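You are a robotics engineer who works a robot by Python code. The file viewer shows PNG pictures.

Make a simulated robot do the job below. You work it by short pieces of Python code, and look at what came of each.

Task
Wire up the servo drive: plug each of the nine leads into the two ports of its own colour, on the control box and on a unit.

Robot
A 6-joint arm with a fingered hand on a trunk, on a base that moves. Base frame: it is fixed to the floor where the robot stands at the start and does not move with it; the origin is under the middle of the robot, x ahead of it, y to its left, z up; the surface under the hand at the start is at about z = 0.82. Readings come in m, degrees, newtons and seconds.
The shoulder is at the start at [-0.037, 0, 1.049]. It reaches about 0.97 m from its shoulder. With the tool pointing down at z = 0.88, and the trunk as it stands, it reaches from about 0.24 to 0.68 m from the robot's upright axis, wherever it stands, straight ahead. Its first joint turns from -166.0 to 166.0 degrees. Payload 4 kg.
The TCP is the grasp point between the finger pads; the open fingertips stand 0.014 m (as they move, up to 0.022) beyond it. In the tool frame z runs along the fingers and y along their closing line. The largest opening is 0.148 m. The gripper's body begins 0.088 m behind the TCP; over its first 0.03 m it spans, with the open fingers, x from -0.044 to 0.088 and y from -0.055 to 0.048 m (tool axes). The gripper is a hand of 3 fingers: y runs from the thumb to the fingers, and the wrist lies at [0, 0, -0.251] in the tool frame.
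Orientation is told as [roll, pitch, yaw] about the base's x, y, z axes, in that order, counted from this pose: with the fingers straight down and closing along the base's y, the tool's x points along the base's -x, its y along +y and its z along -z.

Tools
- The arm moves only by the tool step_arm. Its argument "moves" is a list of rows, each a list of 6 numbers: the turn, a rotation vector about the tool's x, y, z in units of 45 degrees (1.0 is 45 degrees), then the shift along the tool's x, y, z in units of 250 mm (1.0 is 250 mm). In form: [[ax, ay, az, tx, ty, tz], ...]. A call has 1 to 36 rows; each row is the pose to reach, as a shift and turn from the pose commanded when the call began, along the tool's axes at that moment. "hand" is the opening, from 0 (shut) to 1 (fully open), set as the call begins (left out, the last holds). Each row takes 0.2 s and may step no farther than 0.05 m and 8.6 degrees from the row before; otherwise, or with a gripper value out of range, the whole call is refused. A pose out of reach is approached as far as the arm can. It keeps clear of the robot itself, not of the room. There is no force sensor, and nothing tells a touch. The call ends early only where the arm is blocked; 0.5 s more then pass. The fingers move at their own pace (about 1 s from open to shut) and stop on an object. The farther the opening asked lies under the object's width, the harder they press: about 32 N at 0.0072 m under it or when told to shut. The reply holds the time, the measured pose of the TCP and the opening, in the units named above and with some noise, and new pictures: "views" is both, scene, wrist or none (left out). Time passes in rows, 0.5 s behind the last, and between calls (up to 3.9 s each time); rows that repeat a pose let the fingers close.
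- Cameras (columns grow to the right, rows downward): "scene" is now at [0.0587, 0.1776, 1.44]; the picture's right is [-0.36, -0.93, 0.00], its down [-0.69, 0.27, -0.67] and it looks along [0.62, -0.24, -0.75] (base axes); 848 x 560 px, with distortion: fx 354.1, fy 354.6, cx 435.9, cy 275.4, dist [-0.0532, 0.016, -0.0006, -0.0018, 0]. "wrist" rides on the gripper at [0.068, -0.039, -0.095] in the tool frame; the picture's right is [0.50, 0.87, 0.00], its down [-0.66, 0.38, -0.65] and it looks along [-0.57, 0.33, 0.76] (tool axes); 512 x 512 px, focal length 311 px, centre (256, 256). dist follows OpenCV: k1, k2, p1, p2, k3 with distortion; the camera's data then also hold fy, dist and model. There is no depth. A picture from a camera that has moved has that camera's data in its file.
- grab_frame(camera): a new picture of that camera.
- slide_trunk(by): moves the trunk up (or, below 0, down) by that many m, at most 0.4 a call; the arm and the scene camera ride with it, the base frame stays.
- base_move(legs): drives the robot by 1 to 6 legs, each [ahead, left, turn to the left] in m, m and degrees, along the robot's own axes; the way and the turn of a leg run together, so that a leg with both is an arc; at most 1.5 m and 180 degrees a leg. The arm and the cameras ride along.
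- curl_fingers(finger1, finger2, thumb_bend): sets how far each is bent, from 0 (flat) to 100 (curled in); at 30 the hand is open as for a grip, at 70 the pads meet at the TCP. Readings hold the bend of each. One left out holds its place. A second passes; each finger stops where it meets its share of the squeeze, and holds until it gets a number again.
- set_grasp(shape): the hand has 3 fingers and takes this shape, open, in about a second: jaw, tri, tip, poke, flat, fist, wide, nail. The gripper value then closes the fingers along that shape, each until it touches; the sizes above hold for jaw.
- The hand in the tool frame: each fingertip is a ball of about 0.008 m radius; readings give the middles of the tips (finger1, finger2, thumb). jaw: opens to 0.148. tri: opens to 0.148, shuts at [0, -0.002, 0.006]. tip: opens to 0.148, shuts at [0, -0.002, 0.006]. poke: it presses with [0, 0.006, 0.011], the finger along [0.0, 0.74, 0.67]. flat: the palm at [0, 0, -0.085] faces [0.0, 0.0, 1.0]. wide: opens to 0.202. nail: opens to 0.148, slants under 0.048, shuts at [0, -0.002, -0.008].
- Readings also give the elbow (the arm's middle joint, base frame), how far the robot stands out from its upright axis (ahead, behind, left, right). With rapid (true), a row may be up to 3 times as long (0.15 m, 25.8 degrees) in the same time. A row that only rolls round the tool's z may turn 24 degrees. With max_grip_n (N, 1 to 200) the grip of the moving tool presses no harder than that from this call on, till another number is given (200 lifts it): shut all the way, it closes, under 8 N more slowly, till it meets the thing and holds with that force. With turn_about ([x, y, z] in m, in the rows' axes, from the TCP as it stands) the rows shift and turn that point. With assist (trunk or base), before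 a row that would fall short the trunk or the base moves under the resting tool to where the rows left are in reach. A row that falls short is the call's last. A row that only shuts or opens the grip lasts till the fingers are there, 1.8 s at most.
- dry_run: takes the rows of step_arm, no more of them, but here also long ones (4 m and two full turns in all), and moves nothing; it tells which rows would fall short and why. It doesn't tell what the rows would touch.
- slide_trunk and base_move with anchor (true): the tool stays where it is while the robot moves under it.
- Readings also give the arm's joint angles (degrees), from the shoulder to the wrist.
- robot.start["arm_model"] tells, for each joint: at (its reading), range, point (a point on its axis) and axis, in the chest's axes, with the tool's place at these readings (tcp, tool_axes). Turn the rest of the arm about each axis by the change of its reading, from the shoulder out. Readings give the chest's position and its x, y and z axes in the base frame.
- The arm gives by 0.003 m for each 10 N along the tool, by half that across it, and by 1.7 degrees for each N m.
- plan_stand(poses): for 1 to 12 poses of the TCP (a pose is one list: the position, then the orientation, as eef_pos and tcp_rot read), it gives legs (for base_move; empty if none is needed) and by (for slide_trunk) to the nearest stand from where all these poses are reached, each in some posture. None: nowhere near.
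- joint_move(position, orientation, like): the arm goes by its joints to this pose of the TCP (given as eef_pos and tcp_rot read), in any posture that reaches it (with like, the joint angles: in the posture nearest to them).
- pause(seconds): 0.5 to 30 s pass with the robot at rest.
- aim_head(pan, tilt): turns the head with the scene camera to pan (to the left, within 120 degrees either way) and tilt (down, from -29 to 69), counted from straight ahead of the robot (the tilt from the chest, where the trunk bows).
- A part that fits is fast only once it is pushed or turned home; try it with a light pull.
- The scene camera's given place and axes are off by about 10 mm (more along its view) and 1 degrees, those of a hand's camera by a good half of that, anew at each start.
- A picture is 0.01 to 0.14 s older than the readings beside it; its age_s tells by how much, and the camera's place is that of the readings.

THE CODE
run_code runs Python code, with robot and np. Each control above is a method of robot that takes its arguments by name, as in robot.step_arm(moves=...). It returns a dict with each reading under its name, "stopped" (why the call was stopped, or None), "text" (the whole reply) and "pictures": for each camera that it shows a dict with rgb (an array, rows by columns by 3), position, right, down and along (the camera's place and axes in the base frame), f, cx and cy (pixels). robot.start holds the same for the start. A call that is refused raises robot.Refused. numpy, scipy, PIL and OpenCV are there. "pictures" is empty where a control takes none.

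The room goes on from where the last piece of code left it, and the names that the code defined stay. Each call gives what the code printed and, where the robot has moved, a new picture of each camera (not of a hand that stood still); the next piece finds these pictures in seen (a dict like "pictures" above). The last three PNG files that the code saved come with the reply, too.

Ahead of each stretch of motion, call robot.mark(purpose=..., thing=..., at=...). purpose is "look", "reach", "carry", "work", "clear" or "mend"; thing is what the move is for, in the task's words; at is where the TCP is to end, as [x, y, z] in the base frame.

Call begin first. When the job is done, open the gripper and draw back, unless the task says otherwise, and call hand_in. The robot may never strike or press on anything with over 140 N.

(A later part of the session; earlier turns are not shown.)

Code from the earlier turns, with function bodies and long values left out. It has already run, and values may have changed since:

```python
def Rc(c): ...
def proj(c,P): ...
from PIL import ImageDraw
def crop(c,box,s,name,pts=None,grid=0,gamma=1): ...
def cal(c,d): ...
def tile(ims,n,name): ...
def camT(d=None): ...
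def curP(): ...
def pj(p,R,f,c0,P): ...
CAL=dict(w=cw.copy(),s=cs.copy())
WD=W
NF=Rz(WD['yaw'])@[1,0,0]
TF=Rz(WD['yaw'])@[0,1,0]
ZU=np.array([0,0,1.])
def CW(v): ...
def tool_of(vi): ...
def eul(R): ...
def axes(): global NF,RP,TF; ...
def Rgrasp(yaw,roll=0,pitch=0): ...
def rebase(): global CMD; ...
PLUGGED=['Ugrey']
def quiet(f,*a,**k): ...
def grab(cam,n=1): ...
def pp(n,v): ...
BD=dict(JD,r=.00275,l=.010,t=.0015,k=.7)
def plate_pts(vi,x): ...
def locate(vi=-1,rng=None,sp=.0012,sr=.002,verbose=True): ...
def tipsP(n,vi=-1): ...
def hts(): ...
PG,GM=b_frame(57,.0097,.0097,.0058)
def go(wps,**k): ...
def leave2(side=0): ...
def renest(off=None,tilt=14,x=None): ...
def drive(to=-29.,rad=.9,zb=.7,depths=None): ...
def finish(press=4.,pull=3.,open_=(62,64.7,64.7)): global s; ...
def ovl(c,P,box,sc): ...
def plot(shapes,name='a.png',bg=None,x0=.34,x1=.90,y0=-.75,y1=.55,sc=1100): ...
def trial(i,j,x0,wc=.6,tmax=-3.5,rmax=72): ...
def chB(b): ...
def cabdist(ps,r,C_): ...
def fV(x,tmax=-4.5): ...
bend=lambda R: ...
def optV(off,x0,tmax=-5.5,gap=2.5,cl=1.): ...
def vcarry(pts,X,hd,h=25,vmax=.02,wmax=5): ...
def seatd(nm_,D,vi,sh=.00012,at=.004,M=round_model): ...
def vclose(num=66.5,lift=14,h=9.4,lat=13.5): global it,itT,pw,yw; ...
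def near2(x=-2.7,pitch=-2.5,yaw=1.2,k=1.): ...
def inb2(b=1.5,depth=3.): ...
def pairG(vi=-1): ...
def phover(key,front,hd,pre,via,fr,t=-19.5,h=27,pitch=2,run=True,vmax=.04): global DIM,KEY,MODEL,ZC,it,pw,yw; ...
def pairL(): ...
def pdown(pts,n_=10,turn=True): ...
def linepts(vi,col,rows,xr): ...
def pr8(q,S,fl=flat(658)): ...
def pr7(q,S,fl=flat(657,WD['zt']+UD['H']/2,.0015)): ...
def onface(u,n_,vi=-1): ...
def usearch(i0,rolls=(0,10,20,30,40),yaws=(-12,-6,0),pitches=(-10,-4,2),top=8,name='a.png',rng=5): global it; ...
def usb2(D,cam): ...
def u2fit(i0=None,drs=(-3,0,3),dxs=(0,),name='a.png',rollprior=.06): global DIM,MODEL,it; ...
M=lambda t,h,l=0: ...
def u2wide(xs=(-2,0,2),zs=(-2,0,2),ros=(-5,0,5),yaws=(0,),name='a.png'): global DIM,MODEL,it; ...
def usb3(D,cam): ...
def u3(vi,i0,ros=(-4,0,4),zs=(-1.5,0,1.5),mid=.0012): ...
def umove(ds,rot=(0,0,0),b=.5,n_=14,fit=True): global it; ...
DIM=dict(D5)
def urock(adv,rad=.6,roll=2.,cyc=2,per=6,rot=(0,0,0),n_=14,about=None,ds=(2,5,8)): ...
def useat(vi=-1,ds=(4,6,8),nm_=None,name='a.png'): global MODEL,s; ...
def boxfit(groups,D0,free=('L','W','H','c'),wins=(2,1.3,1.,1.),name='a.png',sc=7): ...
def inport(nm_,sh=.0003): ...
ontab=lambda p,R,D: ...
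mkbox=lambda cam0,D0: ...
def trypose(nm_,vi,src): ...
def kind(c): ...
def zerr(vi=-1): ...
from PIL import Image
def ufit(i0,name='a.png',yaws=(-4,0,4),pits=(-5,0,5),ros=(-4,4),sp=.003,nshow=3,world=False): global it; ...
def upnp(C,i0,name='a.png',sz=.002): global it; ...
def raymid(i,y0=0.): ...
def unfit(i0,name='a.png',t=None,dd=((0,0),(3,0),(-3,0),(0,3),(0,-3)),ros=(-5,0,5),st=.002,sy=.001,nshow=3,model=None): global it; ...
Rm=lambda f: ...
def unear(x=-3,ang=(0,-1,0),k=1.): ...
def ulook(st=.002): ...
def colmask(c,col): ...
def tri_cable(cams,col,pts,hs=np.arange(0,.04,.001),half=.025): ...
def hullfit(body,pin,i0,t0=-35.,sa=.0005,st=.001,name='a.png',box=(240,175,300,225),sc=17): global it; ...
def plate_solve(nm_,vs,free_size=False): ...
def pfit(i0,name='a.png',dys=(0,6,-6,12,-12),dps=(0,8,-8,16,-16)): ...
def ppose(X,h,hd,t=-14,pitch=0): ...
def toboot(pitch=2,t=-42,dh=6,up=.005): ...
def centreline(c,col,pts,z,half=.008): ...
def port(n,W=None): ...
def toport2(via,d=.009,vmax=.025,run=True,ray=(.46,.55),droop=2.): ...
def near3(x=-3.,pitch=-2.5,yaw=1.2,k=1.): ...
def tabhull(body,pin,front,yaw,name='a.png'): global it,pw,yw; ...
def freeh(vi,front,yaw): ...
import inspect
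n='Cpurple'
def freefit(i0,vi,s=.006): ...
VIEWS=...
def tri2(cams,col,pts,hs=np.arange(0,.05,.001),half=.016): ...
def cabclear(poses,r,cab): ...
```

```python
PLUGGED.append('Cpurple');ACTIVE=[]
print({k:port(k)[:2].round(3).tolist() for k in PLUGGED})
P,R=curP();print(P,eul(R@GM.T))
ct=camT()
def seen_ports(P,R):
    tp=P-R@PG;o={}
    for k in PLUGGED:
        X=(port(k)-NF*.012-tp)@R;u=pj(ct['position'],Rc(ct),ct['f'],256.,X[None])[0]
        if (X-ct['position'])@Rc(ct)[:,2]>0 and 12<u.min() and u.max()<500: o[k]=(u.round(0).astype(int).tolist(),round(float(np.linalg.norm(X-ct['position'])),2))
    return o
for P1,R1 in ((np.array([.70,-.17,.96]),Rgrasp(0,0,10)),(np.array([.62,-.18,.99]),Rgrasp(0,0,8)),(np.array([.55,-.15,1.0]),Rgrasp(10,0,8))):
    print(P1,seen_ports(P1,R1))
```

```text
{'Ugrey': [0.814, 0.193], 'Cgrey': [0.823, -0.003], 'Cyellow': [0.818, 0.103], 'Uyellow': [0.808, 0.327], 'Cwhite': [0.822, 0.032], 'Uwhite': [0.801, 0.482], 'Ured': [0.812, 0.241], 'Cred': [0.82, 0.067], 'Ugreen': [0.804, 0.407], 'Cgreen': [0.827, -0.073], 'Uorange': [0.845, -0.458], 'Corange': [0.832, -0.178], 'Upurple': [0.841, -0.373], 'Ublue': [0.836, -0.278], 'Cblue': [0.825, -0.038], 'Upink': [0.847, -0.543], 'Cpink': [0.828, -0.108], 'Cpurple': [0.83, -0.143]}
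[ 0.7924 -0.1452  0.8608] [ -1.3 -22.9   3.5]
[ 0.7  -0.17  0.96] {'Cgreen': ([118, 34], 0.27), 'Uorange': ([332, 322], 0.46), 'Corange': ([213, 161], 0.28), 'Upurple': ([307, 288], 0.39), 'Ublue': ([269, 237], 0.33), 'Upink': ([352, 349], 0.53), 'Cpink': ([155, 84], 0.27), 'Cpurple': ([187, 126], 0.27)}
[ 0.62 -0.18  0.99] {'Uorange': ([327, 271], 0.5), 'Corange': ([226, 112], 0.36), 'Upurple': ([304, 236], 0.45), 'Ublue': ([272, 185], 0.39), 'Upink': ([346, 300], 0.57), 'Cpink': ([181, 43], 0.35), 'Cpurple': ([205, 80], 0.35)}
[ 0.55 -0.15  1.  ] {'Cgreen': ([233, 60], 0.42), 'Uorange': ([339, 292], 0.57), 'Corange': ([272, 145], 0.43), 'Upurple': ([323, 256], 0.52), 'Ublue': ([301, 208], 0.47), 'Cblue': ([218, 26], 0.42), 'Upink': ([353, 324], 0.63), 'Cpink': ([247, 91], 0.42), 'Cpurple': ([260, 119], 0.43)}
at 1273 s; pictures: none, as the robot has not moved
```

```python
rebase();W=leave2(0)+[(np.array([.715,-.158,.945]),Rgrasp(1,0,14))]
robot.mark(purpose='clear',thing='purple lead plug',at=[float(x) for x in W[-1][0]])
go(W,vmax=.025,n=16,scene=False,usecmd=False)
Image.fromarray(VIEWS[-1]['w']['rgb'].astype(np.uint8)).resize((1280,1280),Image.BICUBIC).save('a.png')
```

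```text
clearance mm: {'Corange': (2.8, 'f2dist', 0), 'Cpink': (3.7, 'thdist', 0), 'Cpurple': (6.4, 'thtip', 0)}
8 rows; q min [ -5.  37.  90.   2. -57.  57.] max [ -4.  57. 111.   4. -48.  57.] err 0.0
locate 839 {} [0. 0. 0.] [0. 0. 0.] None
miss mm [-2.2 -0.8  0.3] deg [-0.  -0.   0.3] lag [-2.2 -0.8  0.3] bend [63.0, 65.0, 64.0] tips [[13.6, 0.5, 21.1], [-1.3, -15.1, -2.8], [-1.8, 14.4, -3.2]]
at 1275 s; pictures: scene, wrist, a.png
```

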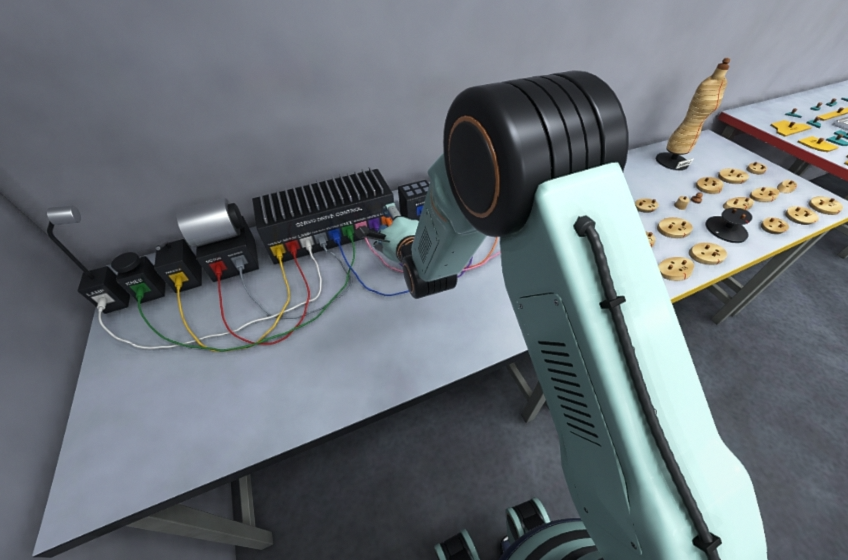

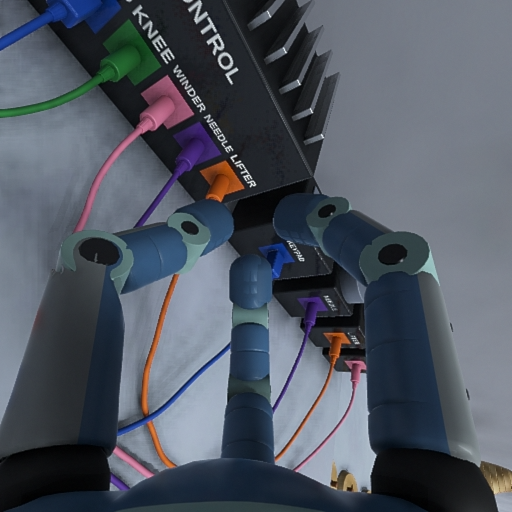

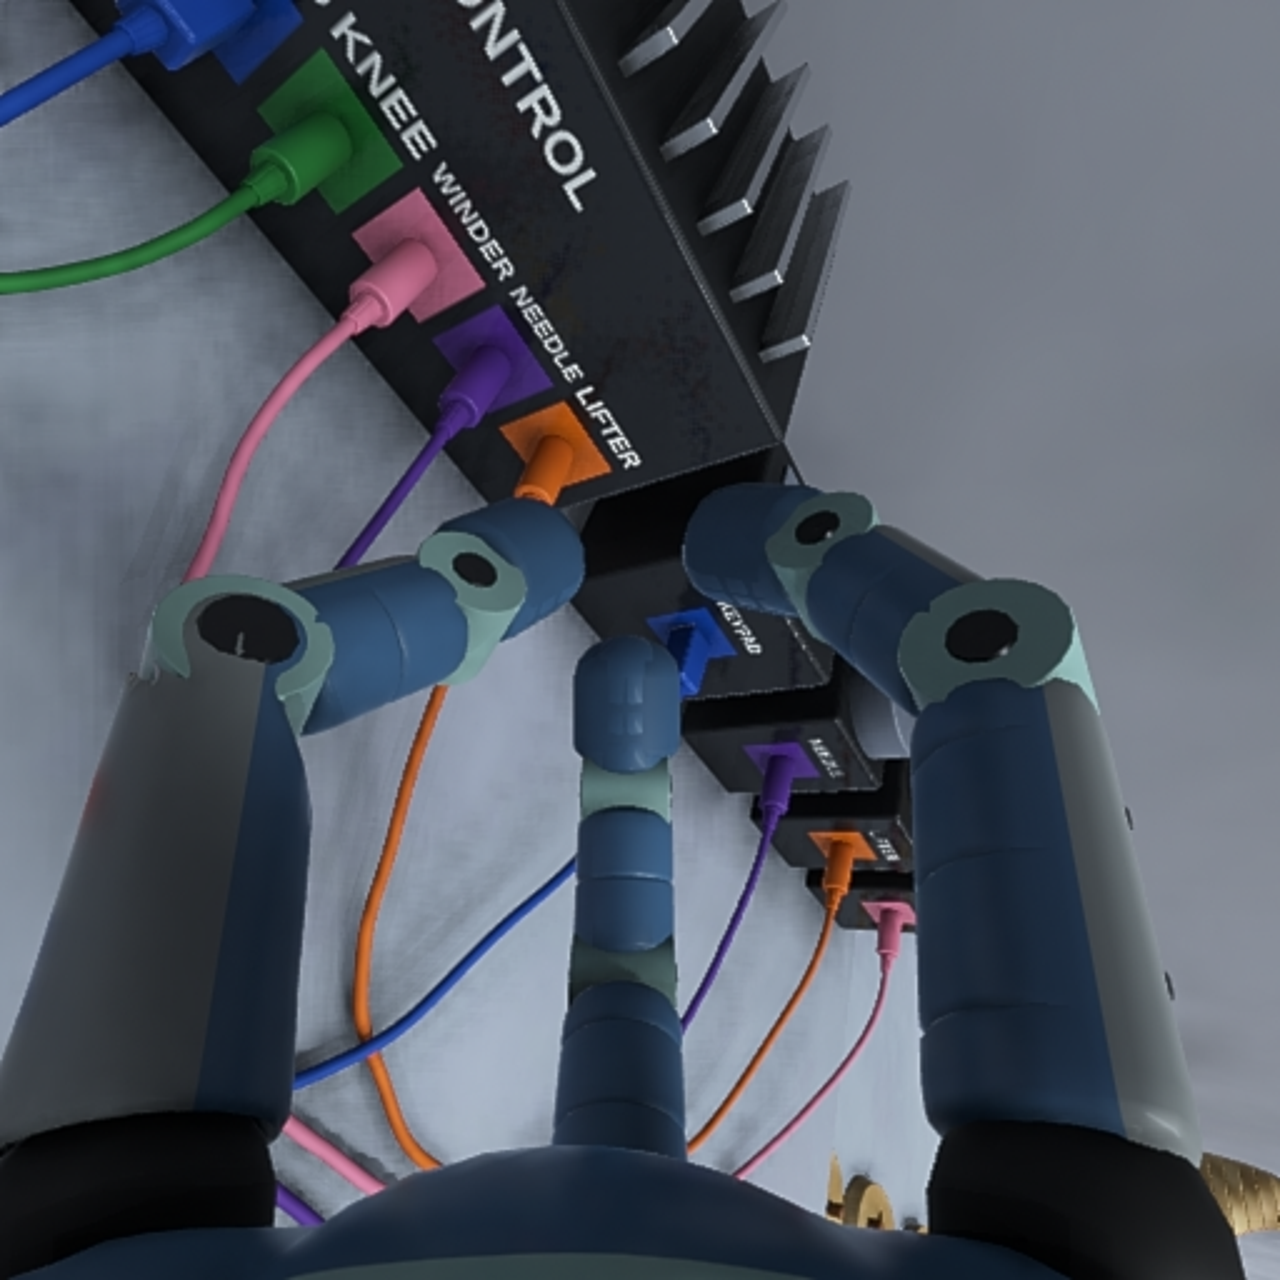

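```python
vi=len(VIEWS)-1
for k in ('Cgreen','Cpink','Cpurple','Corange','Upurple','Uorange','Upink'):
    try:
        ACTIVE[:]=[k];quiet(locate,vi,sp=.003,sr=.001);M,D,_=kind(k[1:]);_=seatd(k,D,vi)
    except Exception as ex: print(k,ex)
ACTIVE[:]=[]
c=CW(VIEWS[vi]);ims=[]
for k in ('Cgreen','Cpink','Cpurple','Corange','Ublue','Upurple','Uorange','Upink'):
    u=proj(c,port(k)-NF*.012);ims.append(crop(c,(int(u[0])-24,int(u[1])-24,int(u[0])+24,int(u[1])+24),9,None,gamma=.6,grid=50))
tile(ims,4,'b.png')
```

```text
Cgreen 839 front face vs plate [(50, -4.2, [0.7, 0.0]), (50, -4.2, [0.7, 0.0]), (50, -4.19, [0.6, 0.0])]
Cpink 839 front face vs plate [(55, -4.55, [-0.9, -1.3]), (55, -4.57, [-0.9, -1.3]), (55, -4.57, [-0.9, -1.3])]
Cpurple 839 front face vs plate [(47, -5.1, [1.9, -1.5]), (47, -5.12, [1.9, -1.5]), (47, -5.13, [1.9, -1.5])]
Corange 839 front face vs plate [(43, -2.52, [0.5, 2.0]), (43, -2.54, [0.5, 2.0]), (43, -2.53, [0.5, 2.0])]
Upurple 839 front face vs plate [(51, -3.55, [0.4, -1.3]), (51, -3.54, [0.4, -1.3]), (51, -3.52, [0.4, -1.2])]
Uorange 839 front face vs plate [(52, -3.58, [-0.3, -1.4]), (52, -3.62, [-0.2, -1.5]), (51, -3.62, [-0.4, -1.5])]
Upink 839 front face vs plate [(4, -1.5, [-0.6, -3.2]), (4, 0.5, [-0.6, -3.2]), (4, -0.51, [-2.0, 0.4])]
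at 1275 s; pictures: b.png
```

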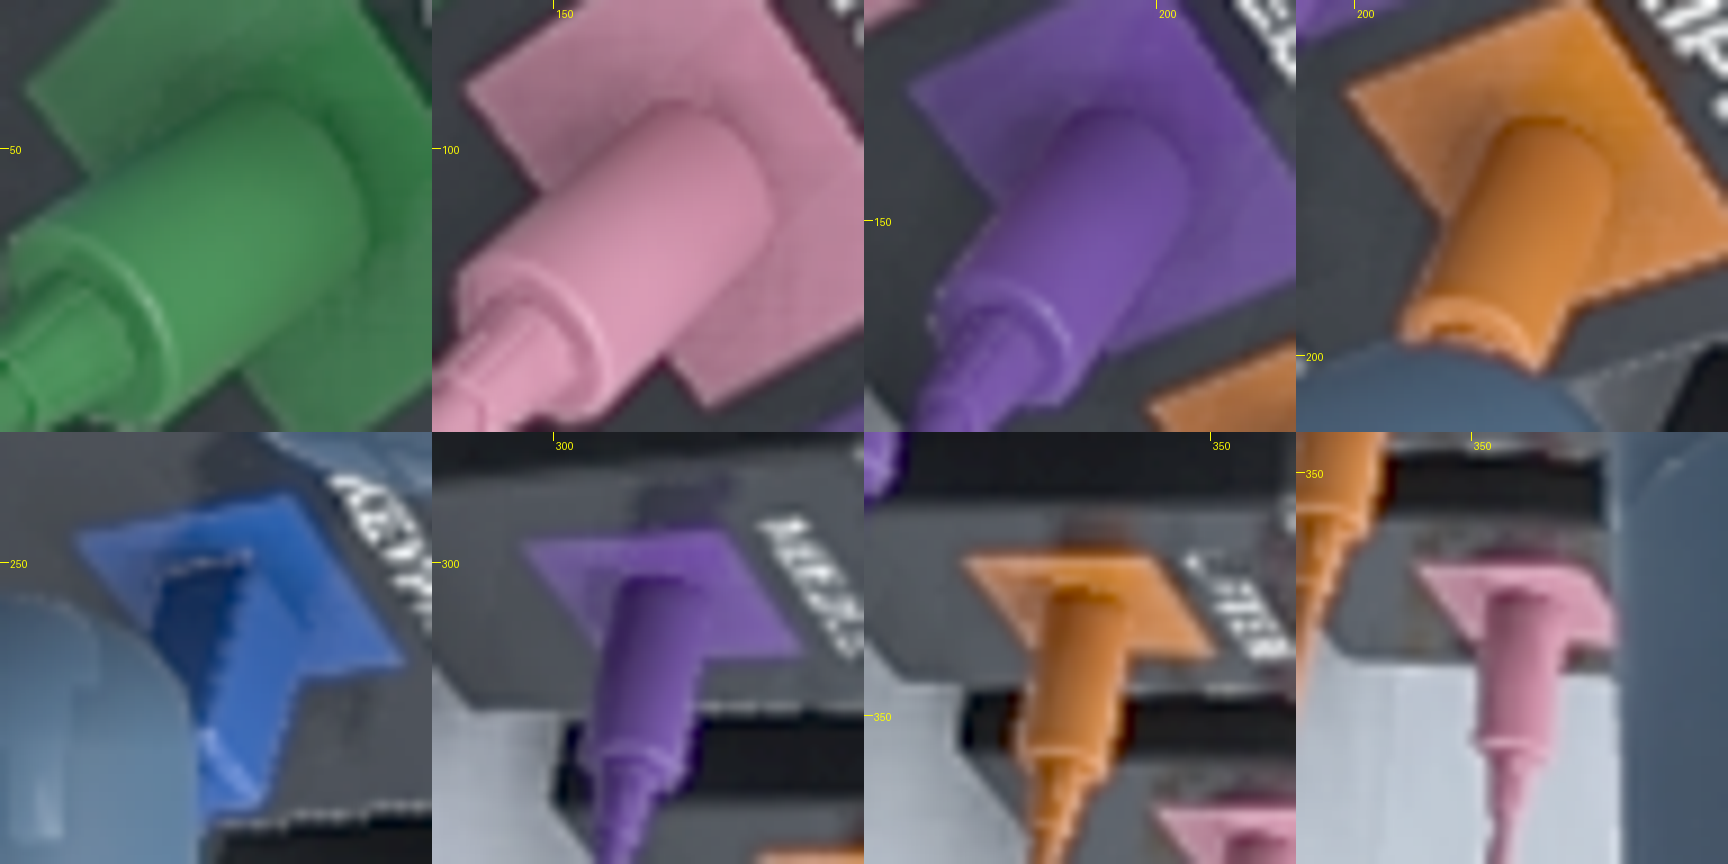

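```python
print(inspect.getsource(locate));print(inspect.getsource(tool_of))
ACTIVE[:]=['Cpink'];locate(vi,sp=.003,sr=.001);ACTIVE[:]=[]
```

```text
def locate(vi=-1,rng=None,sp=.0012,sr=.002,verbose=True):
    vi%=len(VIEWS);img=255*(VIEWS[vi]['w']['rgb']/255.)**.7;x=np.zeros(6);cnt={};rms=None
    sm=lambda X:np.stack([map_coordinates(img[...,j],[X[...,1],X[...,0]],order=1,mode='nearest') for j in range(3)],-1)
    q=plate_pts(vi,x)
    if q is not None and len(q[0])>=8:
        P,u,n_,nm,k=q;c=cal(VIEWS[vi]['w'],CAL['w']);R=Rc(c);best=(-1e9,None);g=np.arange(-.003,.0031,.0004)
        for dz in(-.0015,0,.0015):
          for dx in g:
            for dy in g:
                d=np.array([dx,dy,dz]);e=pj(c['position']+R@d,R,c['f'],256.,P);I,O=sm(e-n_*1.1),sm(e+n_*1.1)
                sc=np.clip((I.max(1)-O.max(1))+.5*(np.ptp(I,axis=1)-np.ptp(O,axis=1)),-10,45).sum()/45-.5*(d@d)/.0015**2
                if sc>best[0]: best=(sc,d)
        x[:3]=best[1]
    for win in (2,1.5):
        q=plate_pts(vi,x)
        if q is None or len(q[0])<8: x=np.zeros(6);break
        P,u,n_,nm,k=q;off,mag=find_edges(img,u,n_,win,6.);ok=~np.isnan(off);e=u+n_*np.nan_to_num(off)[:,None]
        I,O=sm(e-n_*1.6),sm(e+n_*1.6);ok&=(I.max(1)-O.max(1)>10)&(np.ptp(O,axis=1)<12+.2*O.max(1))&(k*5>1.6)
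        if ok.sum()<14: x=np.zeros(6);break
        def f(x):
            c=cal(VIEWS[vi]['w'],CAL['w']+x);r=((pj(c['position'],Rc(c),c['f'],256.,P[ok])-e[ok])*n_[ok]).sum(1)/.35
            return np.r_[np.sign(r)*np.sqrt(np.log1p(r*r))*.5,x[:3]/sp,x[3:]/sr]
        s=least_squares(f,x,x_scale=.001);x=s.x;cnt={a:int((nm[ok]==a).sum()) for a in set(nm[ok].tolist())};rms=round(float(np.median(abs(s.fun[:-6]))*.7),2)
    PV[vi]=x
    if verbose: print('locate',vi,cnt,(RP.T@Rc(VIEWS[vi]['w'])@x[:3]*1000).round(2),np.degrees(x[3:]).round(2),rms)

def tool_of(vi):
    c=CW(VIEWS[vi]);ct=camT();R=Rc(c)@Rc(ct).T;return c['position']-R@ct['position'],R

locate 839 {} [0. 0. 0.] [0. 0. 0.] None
at 1275 s; pictures: none, as the robot has not moved
```

```python
src=inspect.getsource(plate_pts).replace("np.linalg.norm(C-o)>.24","(np.linalg.norm(C-o)>.24 if ONLY is None else n not in ONLY)")
ONLY=None;exec(src,globals())
def seatfar(k,vi,only):
    global ONLY
    ONLY=only;ACTIVE[:]=[]
    try:
        locate(vi,sp=.004,sr=.0005);M,D,_=kind(k[1:]);_=seatd(k,D,vi)
    finally: ONLY=None
vi=839
for k,only in (('Cgreen',['Cgreen','Cpink']),('Cpink',['Cgreen','Cpink','Cpurple']),('Cpurple',['Cpink','Cpurple','Corange']),('Corange',['Cpurple','Corange']),('Upurple',['Upurple','Ublue']),('Uorange',['Uorange','Upurple'])):
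    seatfar(k,vi,only)
for vi in (824,817):
  for k,only in (('Upurple',['Upurple','Ublue']),('Uorange',['Uorange','Upurple']),('Upink',['Upink','Uorange'])):
    seatfar(k,vi,only)
```

```text
locate 839 {'Cpink': 35, 'Cgreen': 33} [2.4  0.27 0.98] [0. 0. 0.] 0.14
Cgreen 839 front face vs plate [(48, -0.66, [0.7, -0.5]), (48, -0.65, [0.6, -0.5]), (48, -0.63, [0.6, -0.5])]
locate 839 {'Cpurple': 29, 'Cpink': 35, 'Cgreen': 33} [2.16 0.26 1.18] [0. 0. 0.] 0.09
Cpink 839 front face vs plate [(53, -1.11, [-1.0, -1.5]), (53, -1.11, [-1.0, -1.5]), (53, -1.12, [-0.9, -1.5])]
locate 839 {'Cpurple': 29, 'Corange': 28, 'Cpink': 35} [2.65 0.17 0.83] [0. 0. 0.] 0.1
Cpurple 839 front face vs plate [(48, -1.25, [1.7, -1.2]), (48, -1.26, [1.7, -1.2]), (48, -1.27, [1.7, -1.2])]
locate 839 {'Cpurple': 29, 'Corange': 28} [ 3.14 -0.06  0.52] [0. 0. 0.] 0.08
Corange 839 front face vs plate [(45, -1.59, [4.6, 0.7]), (45, -1.6, [4.6, 0.6]), (43, 0.86, [1.3, 2.9])]
locate 839 {'Ublue': 18, 'Upurple': 32} [ 3.71 -0.49  0.24] [ 0.  0. -0.] 0.08
Upurple 839 front face vs plate [(51, -0.04, [1.5, -1.0]), (51, -0.05, [1.5, -1.0]), (51, -0.06, [1.5, -1.0])]
locate 839 {'Uorange': 17, 'Upurple': 32} [ 3.73 -0.62  0.35] [ 0.  0. -0.] 0.12
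Uorange 839 front face vs plate [(52, -0.14, [1.4, -1.6]), (52, -0.16, [1.4, -1.6]), (52, -0.12, [1.3, -1.5])]
locate 824 {'Ublue': 27, 'Upurple': 28} [1.95 0.71 1.16] [ 0. -0.  0.] 0.1
Upurple 824 front face vs plate [(42, 0.15, [1.1, -0.2]), (42, 0.14, [1.1, -0.2]), (42, 0.14, [1.1, -0.2])]
locate 824 {'Uorange': 12, 'Upurple': 26} [1.96 0.63 0.87] [ 0. -0.  0.] 0.08
Uorange 824 front face vs plate [(16, 0.04, [0.4, 0.2]), (16, -0.08, [0.5, -0.6]), (16, -0.03, [0.5, -0.2])]
locate 824 {} [0. 0. 0.] [0. 0. 0.] None
Upink 824 front face vs plate [(2, -2.18, [0.6, -0.2]), (1, -1.86, [-0.6, 3.2]), (1, -2.36, [-1.6, 0.5])]
locate 817 {'Ublue': 27, 'Upurple': 35} [3.65 0.74 0.05] [ 0. -0.  0.] 0.1
Upurple 817 front face vs plate [(54, 0.3, [0.8, 0.2]), (54, 0.31, [0.8, 0.2]), (54, 0.31, [0.8, 0.2])]
locate 817 {'Uorange': 17, 'Upurple': 34} [ 4.47 -0.03 -0.36] [ 0. -0.  0.] 0.09
Uorange 817 front face vs plate [(45, -0.11, [-0.5, -2.0]), (45, -0.11, [-0.5, -2.0]), (45, -0.12, [-0.5, -2.0])]
locate 817 {'Uorange': 17, 'Upink': 18} [2.29 2.52 0.01] [ 0.  0. -0.] 0.13
Upink 817 front face vs plate [(42, 0.38, [-0.1, -1.7]), (42, 0.36, [-0.1, -1.8]), (42, 0.36, [-0.1, -1.8])]
at 1275 s; pictures: none, as the robot has not moved
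```

```python
for vi_ in (802,825,832,838):
    for k in ('Cgreen','Cpink'):
        quiet(seatfar,k,vi_,['Cgreen','Cpink']);M,D,_=kind(k[1:]);_=seatd(k,D,vi_)
vi=839;ONLY=['Cgreen','Cpink','Cpurple','Corange'];locate(vi,sp=.004,sr=.0005);ONLY=None
c=CW(VIEWS[vi]);ims=[]
for k in ('Cgreen','Cpink','Cpurple','Corange'):
    M,D,_=kind(k[1:]);u=proj(c,port(k)-NF*.010);box=(int(u[0])-22,int(u[1])-22,int(u[0])+22,int(u[1])+22);sc=11
    im=crop(c,box,sc,None,gamma=.6,grid=50);d=ImageDraw.Draw(im)
    P,T=M(D,RP.T@(c['position']-port(k)));P=P[P[:,0]<.0001]
    pts=[(proj(c,port(k)+RP@q),(255,0,0)) for q in P]+[(proj(c,port(k)+(a*TF+b*ZU)*WD['h']),(255,255,0)) for a in(-1,1) for b in(-1,1)]
    for q,col in pts:
        X,Y=(q[0]+.5-box[0])*sc,(q[1]+.5-box[1])*sc;d.ellipse([X-1.5,Y-1.5,X+1.5,Y+1.5],fill=col)
    ims.append(im)
tile(ims,4,'a.png')
```

```text
Cgreen 802 front face vs plate [(51, -0.32, [-0.5, -0.8]), (51, -0.31, [-0.5, -0.8]), (51, -0.32, [-0.5, -0.8])]
Cpink 802 front face vs plate [(47, 0.0, [1.7, 1.8]), (46, -0.11, [1.8, 1.6]), (46, -0.11, [1.8, 1.6])]
Cgreen 825 front face vs plate [(48, 0.02, [-0.8, -0.8]), (48, 0.03, [-0.8, -0.8]), (48, 0.03, [-0.8, -0.8])]
Cpink 825 front face vs plate [(52, -0.33, [2.0, 1.0]), (52, -0.31, [2.0, 1.0]), (52, -0.29, [2.0, 1.0])]
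Cgreen 832 front face vs plate [(51, 0.22, [-1.1, -0.5]), (51, 0.22, [-1.1, -0.5]), (51, 0.22, [-1.1, -0.5])]
Cpink 832 front face vs plate [(49, -0.44, [-2.8, -1.8]), (49, -0.23, [-3.0, -1.7]), (49, -0.22, [-3.0, -1.7])]
Cgreen 838 front face vs plate [(48, 0.24, [-1.2, -0.4]), (48, 0.25, [-1.2, -0.4]), (48, 0.25, [-1.2, -0.4])]
Cpink 838 front face vs plate [(51, -0.12, [-3.0, -1.6]), (51, -0.11, [-3.0, -1.6]), (51, -0.1, [-3.1, -1.6])]
locate 839 {'Cpurple': 29, 'Cpink': 35, 'Corange': 28, 'Cgreen': 33} [2.34 0.25 1.05] [ 0.  0. -0.] 0.11
at 1275 s; pictures: a.png
```

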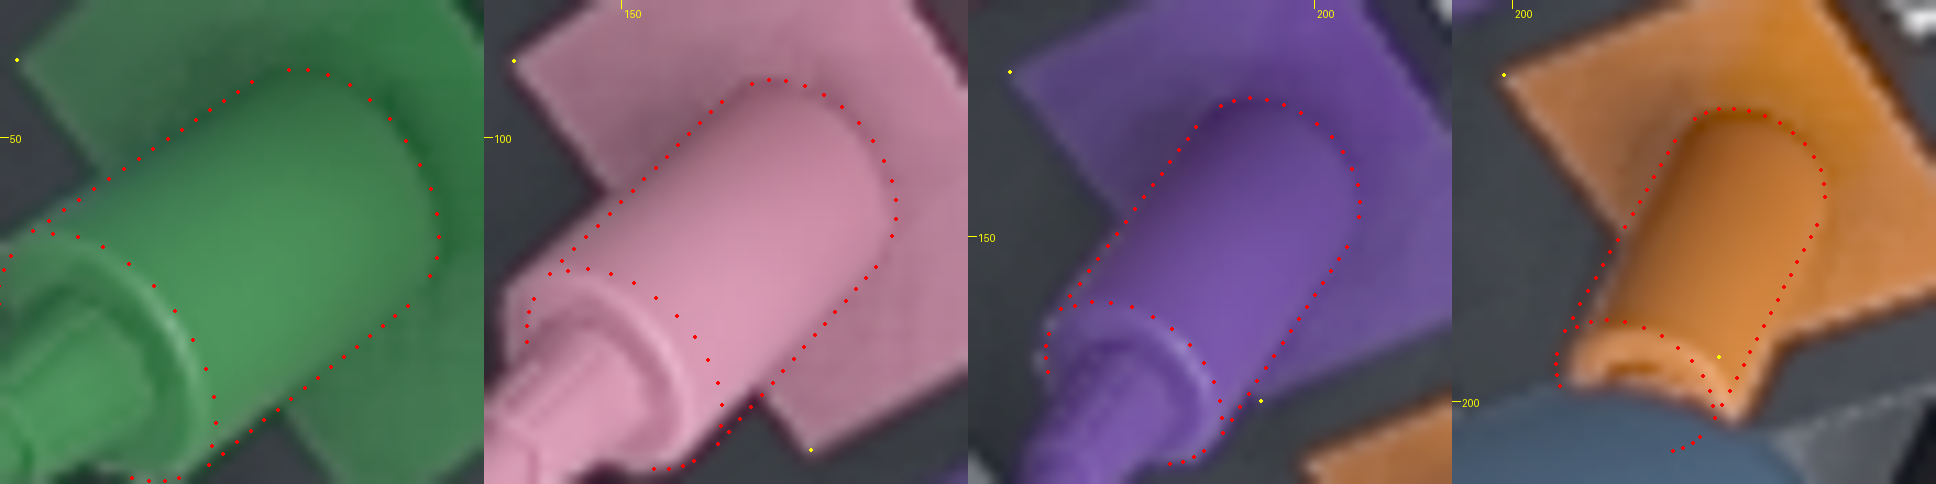

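```python
rebase();W=[(np.array([.66,-.16,.985]),Rgrasp(2,0,10)),(np.array([.54,-.15,1.02]),Rgrasp(6,0,6))]
robot.mark(purpose='clear',thing='leads and control box',at=[float(x) for x in W[-1][0]])
try:
    go(W,vmax=.03,n=12,scene=False,usecmd=False,kw={'hand':1.})
except Exception as ex: print('ERR',repr(ex))
r=VIEWS[-1]['r'];print(curP()[0],r['finger_gap'],r['stopped'],hts())
cs=cal(grab('scene',20),CAL['s']);ims=[]
for k in sorted(PLUGGED,key=lambda k:-port(k)[1]):
    u=proj(cs,port(k)-NF*.012);box=(int(u[0])-14,int(u[1])-14,int(u[0])+14,int(u[1])+14);sc=11
    im=crop(cs,box,sc,None,gamma=.7,grid=500);d=ImageDraw.Draw(im);d.text((4,4),k,fill=(255,255,0))
    for t in (0,.026):
        q=proj(cs,port(k)-NF*t);X,Y=(q[0]+.5-box[0])*sc,(q[1]+.5-box[1])*sc;d.ellipse([X-2,Y-2,X+2,Y+2],fill=(0,255,255))
    ims.append(im)
tile(ims,6,'a.png')
crop(cs,(60,150,560,380),3,None,gamma=.8,grid=500).save('b.png')
Image.fromarray(VIEWS[-1]['w']['rgb'].astype(np.uint8)).resize((1100,1100),Image.BICUBIC).save('c.png')
```

```text
clearance mm: {}
9 rows; q min [ -5.   8. 112.  -1. -47.  58.] max [ -4.  35. 142.   4. -41.  60.] err 0.0
locate 840 {} [0. 0. 0.] [0. 0. 0.] None
miss mm [ 0.   2.2 -1.3] deg [ 0.1 -0.4 -0.3] lag [ 0.   2.2 -1.3] bend [30.0, 30.0, 31.0] tips [[47.3, 0.2, 72.4], [-19.2, -71.2, -30.9], [-20.9, 71.1, -29.4]]
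[ 0.5399 -0.1478  1.0187] 0.147 None [275.  164.8 166.2]
at 1277 s; pictures: scene, wrist, a.png, b.png, c.png
```

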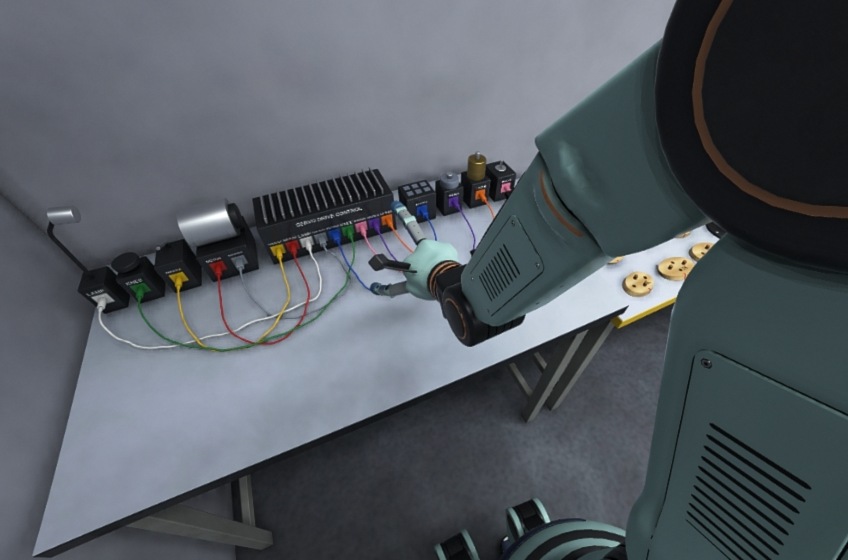

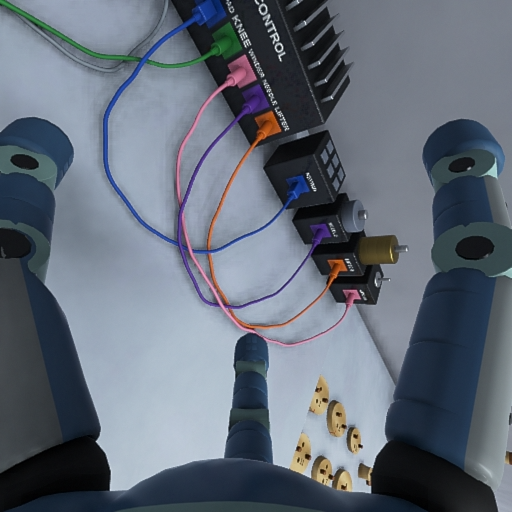

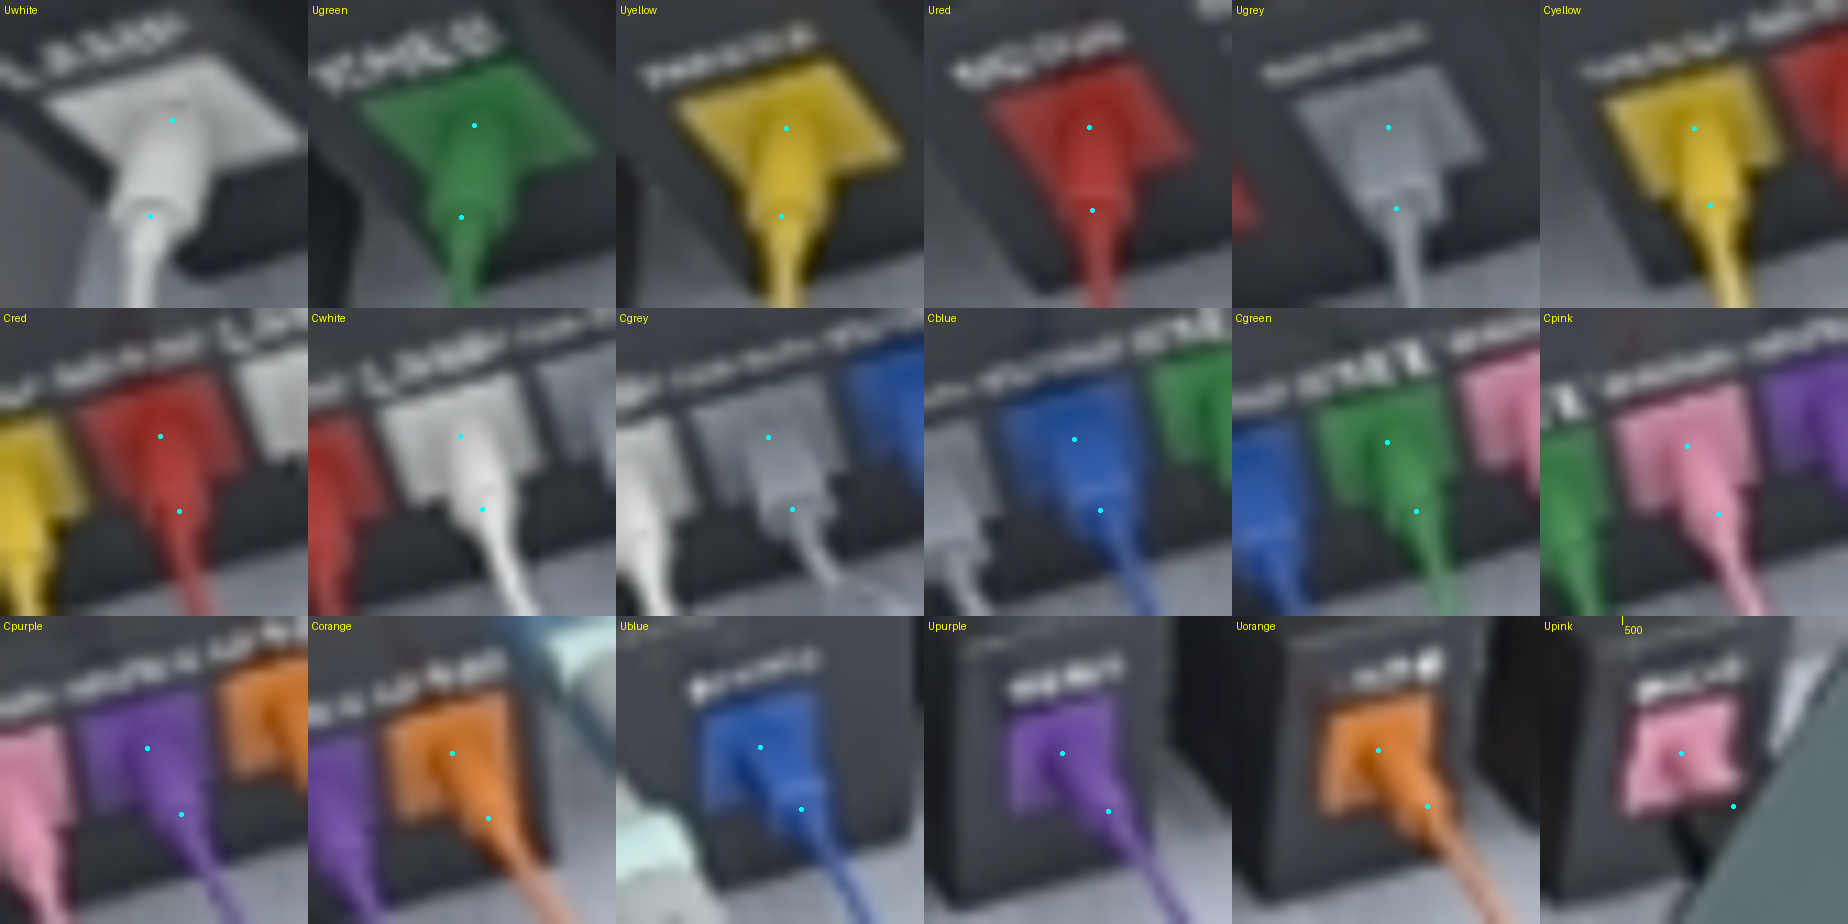

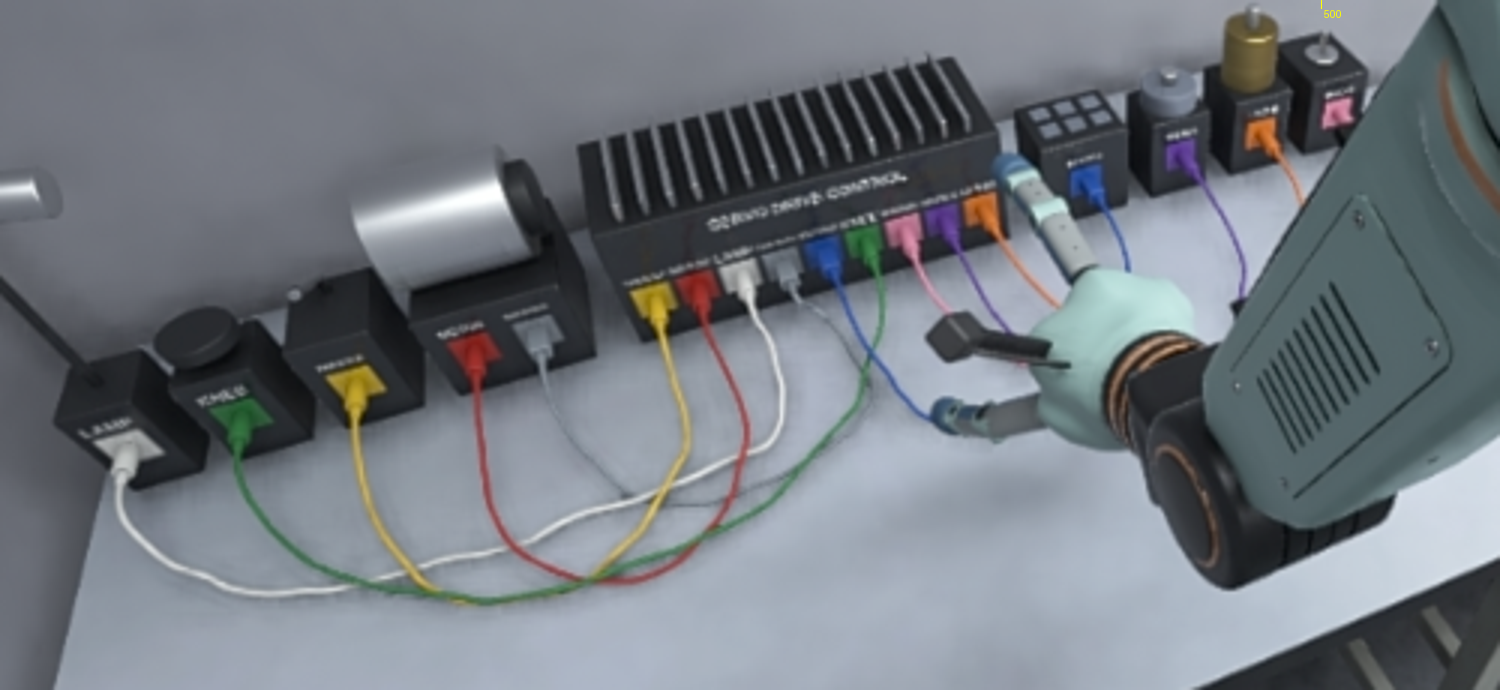

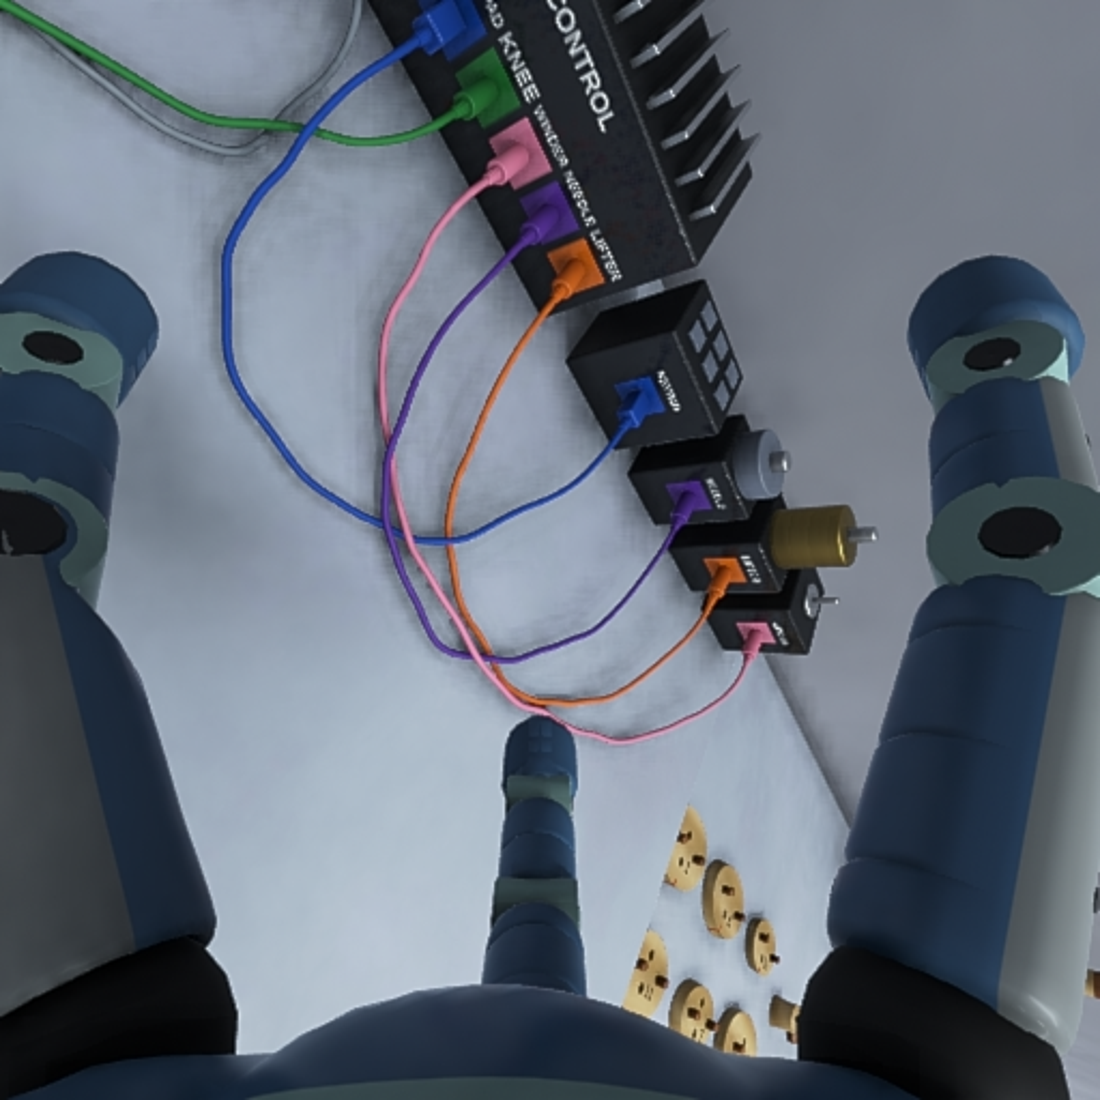

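Request:
hand_in()

```text
Handed in.
```

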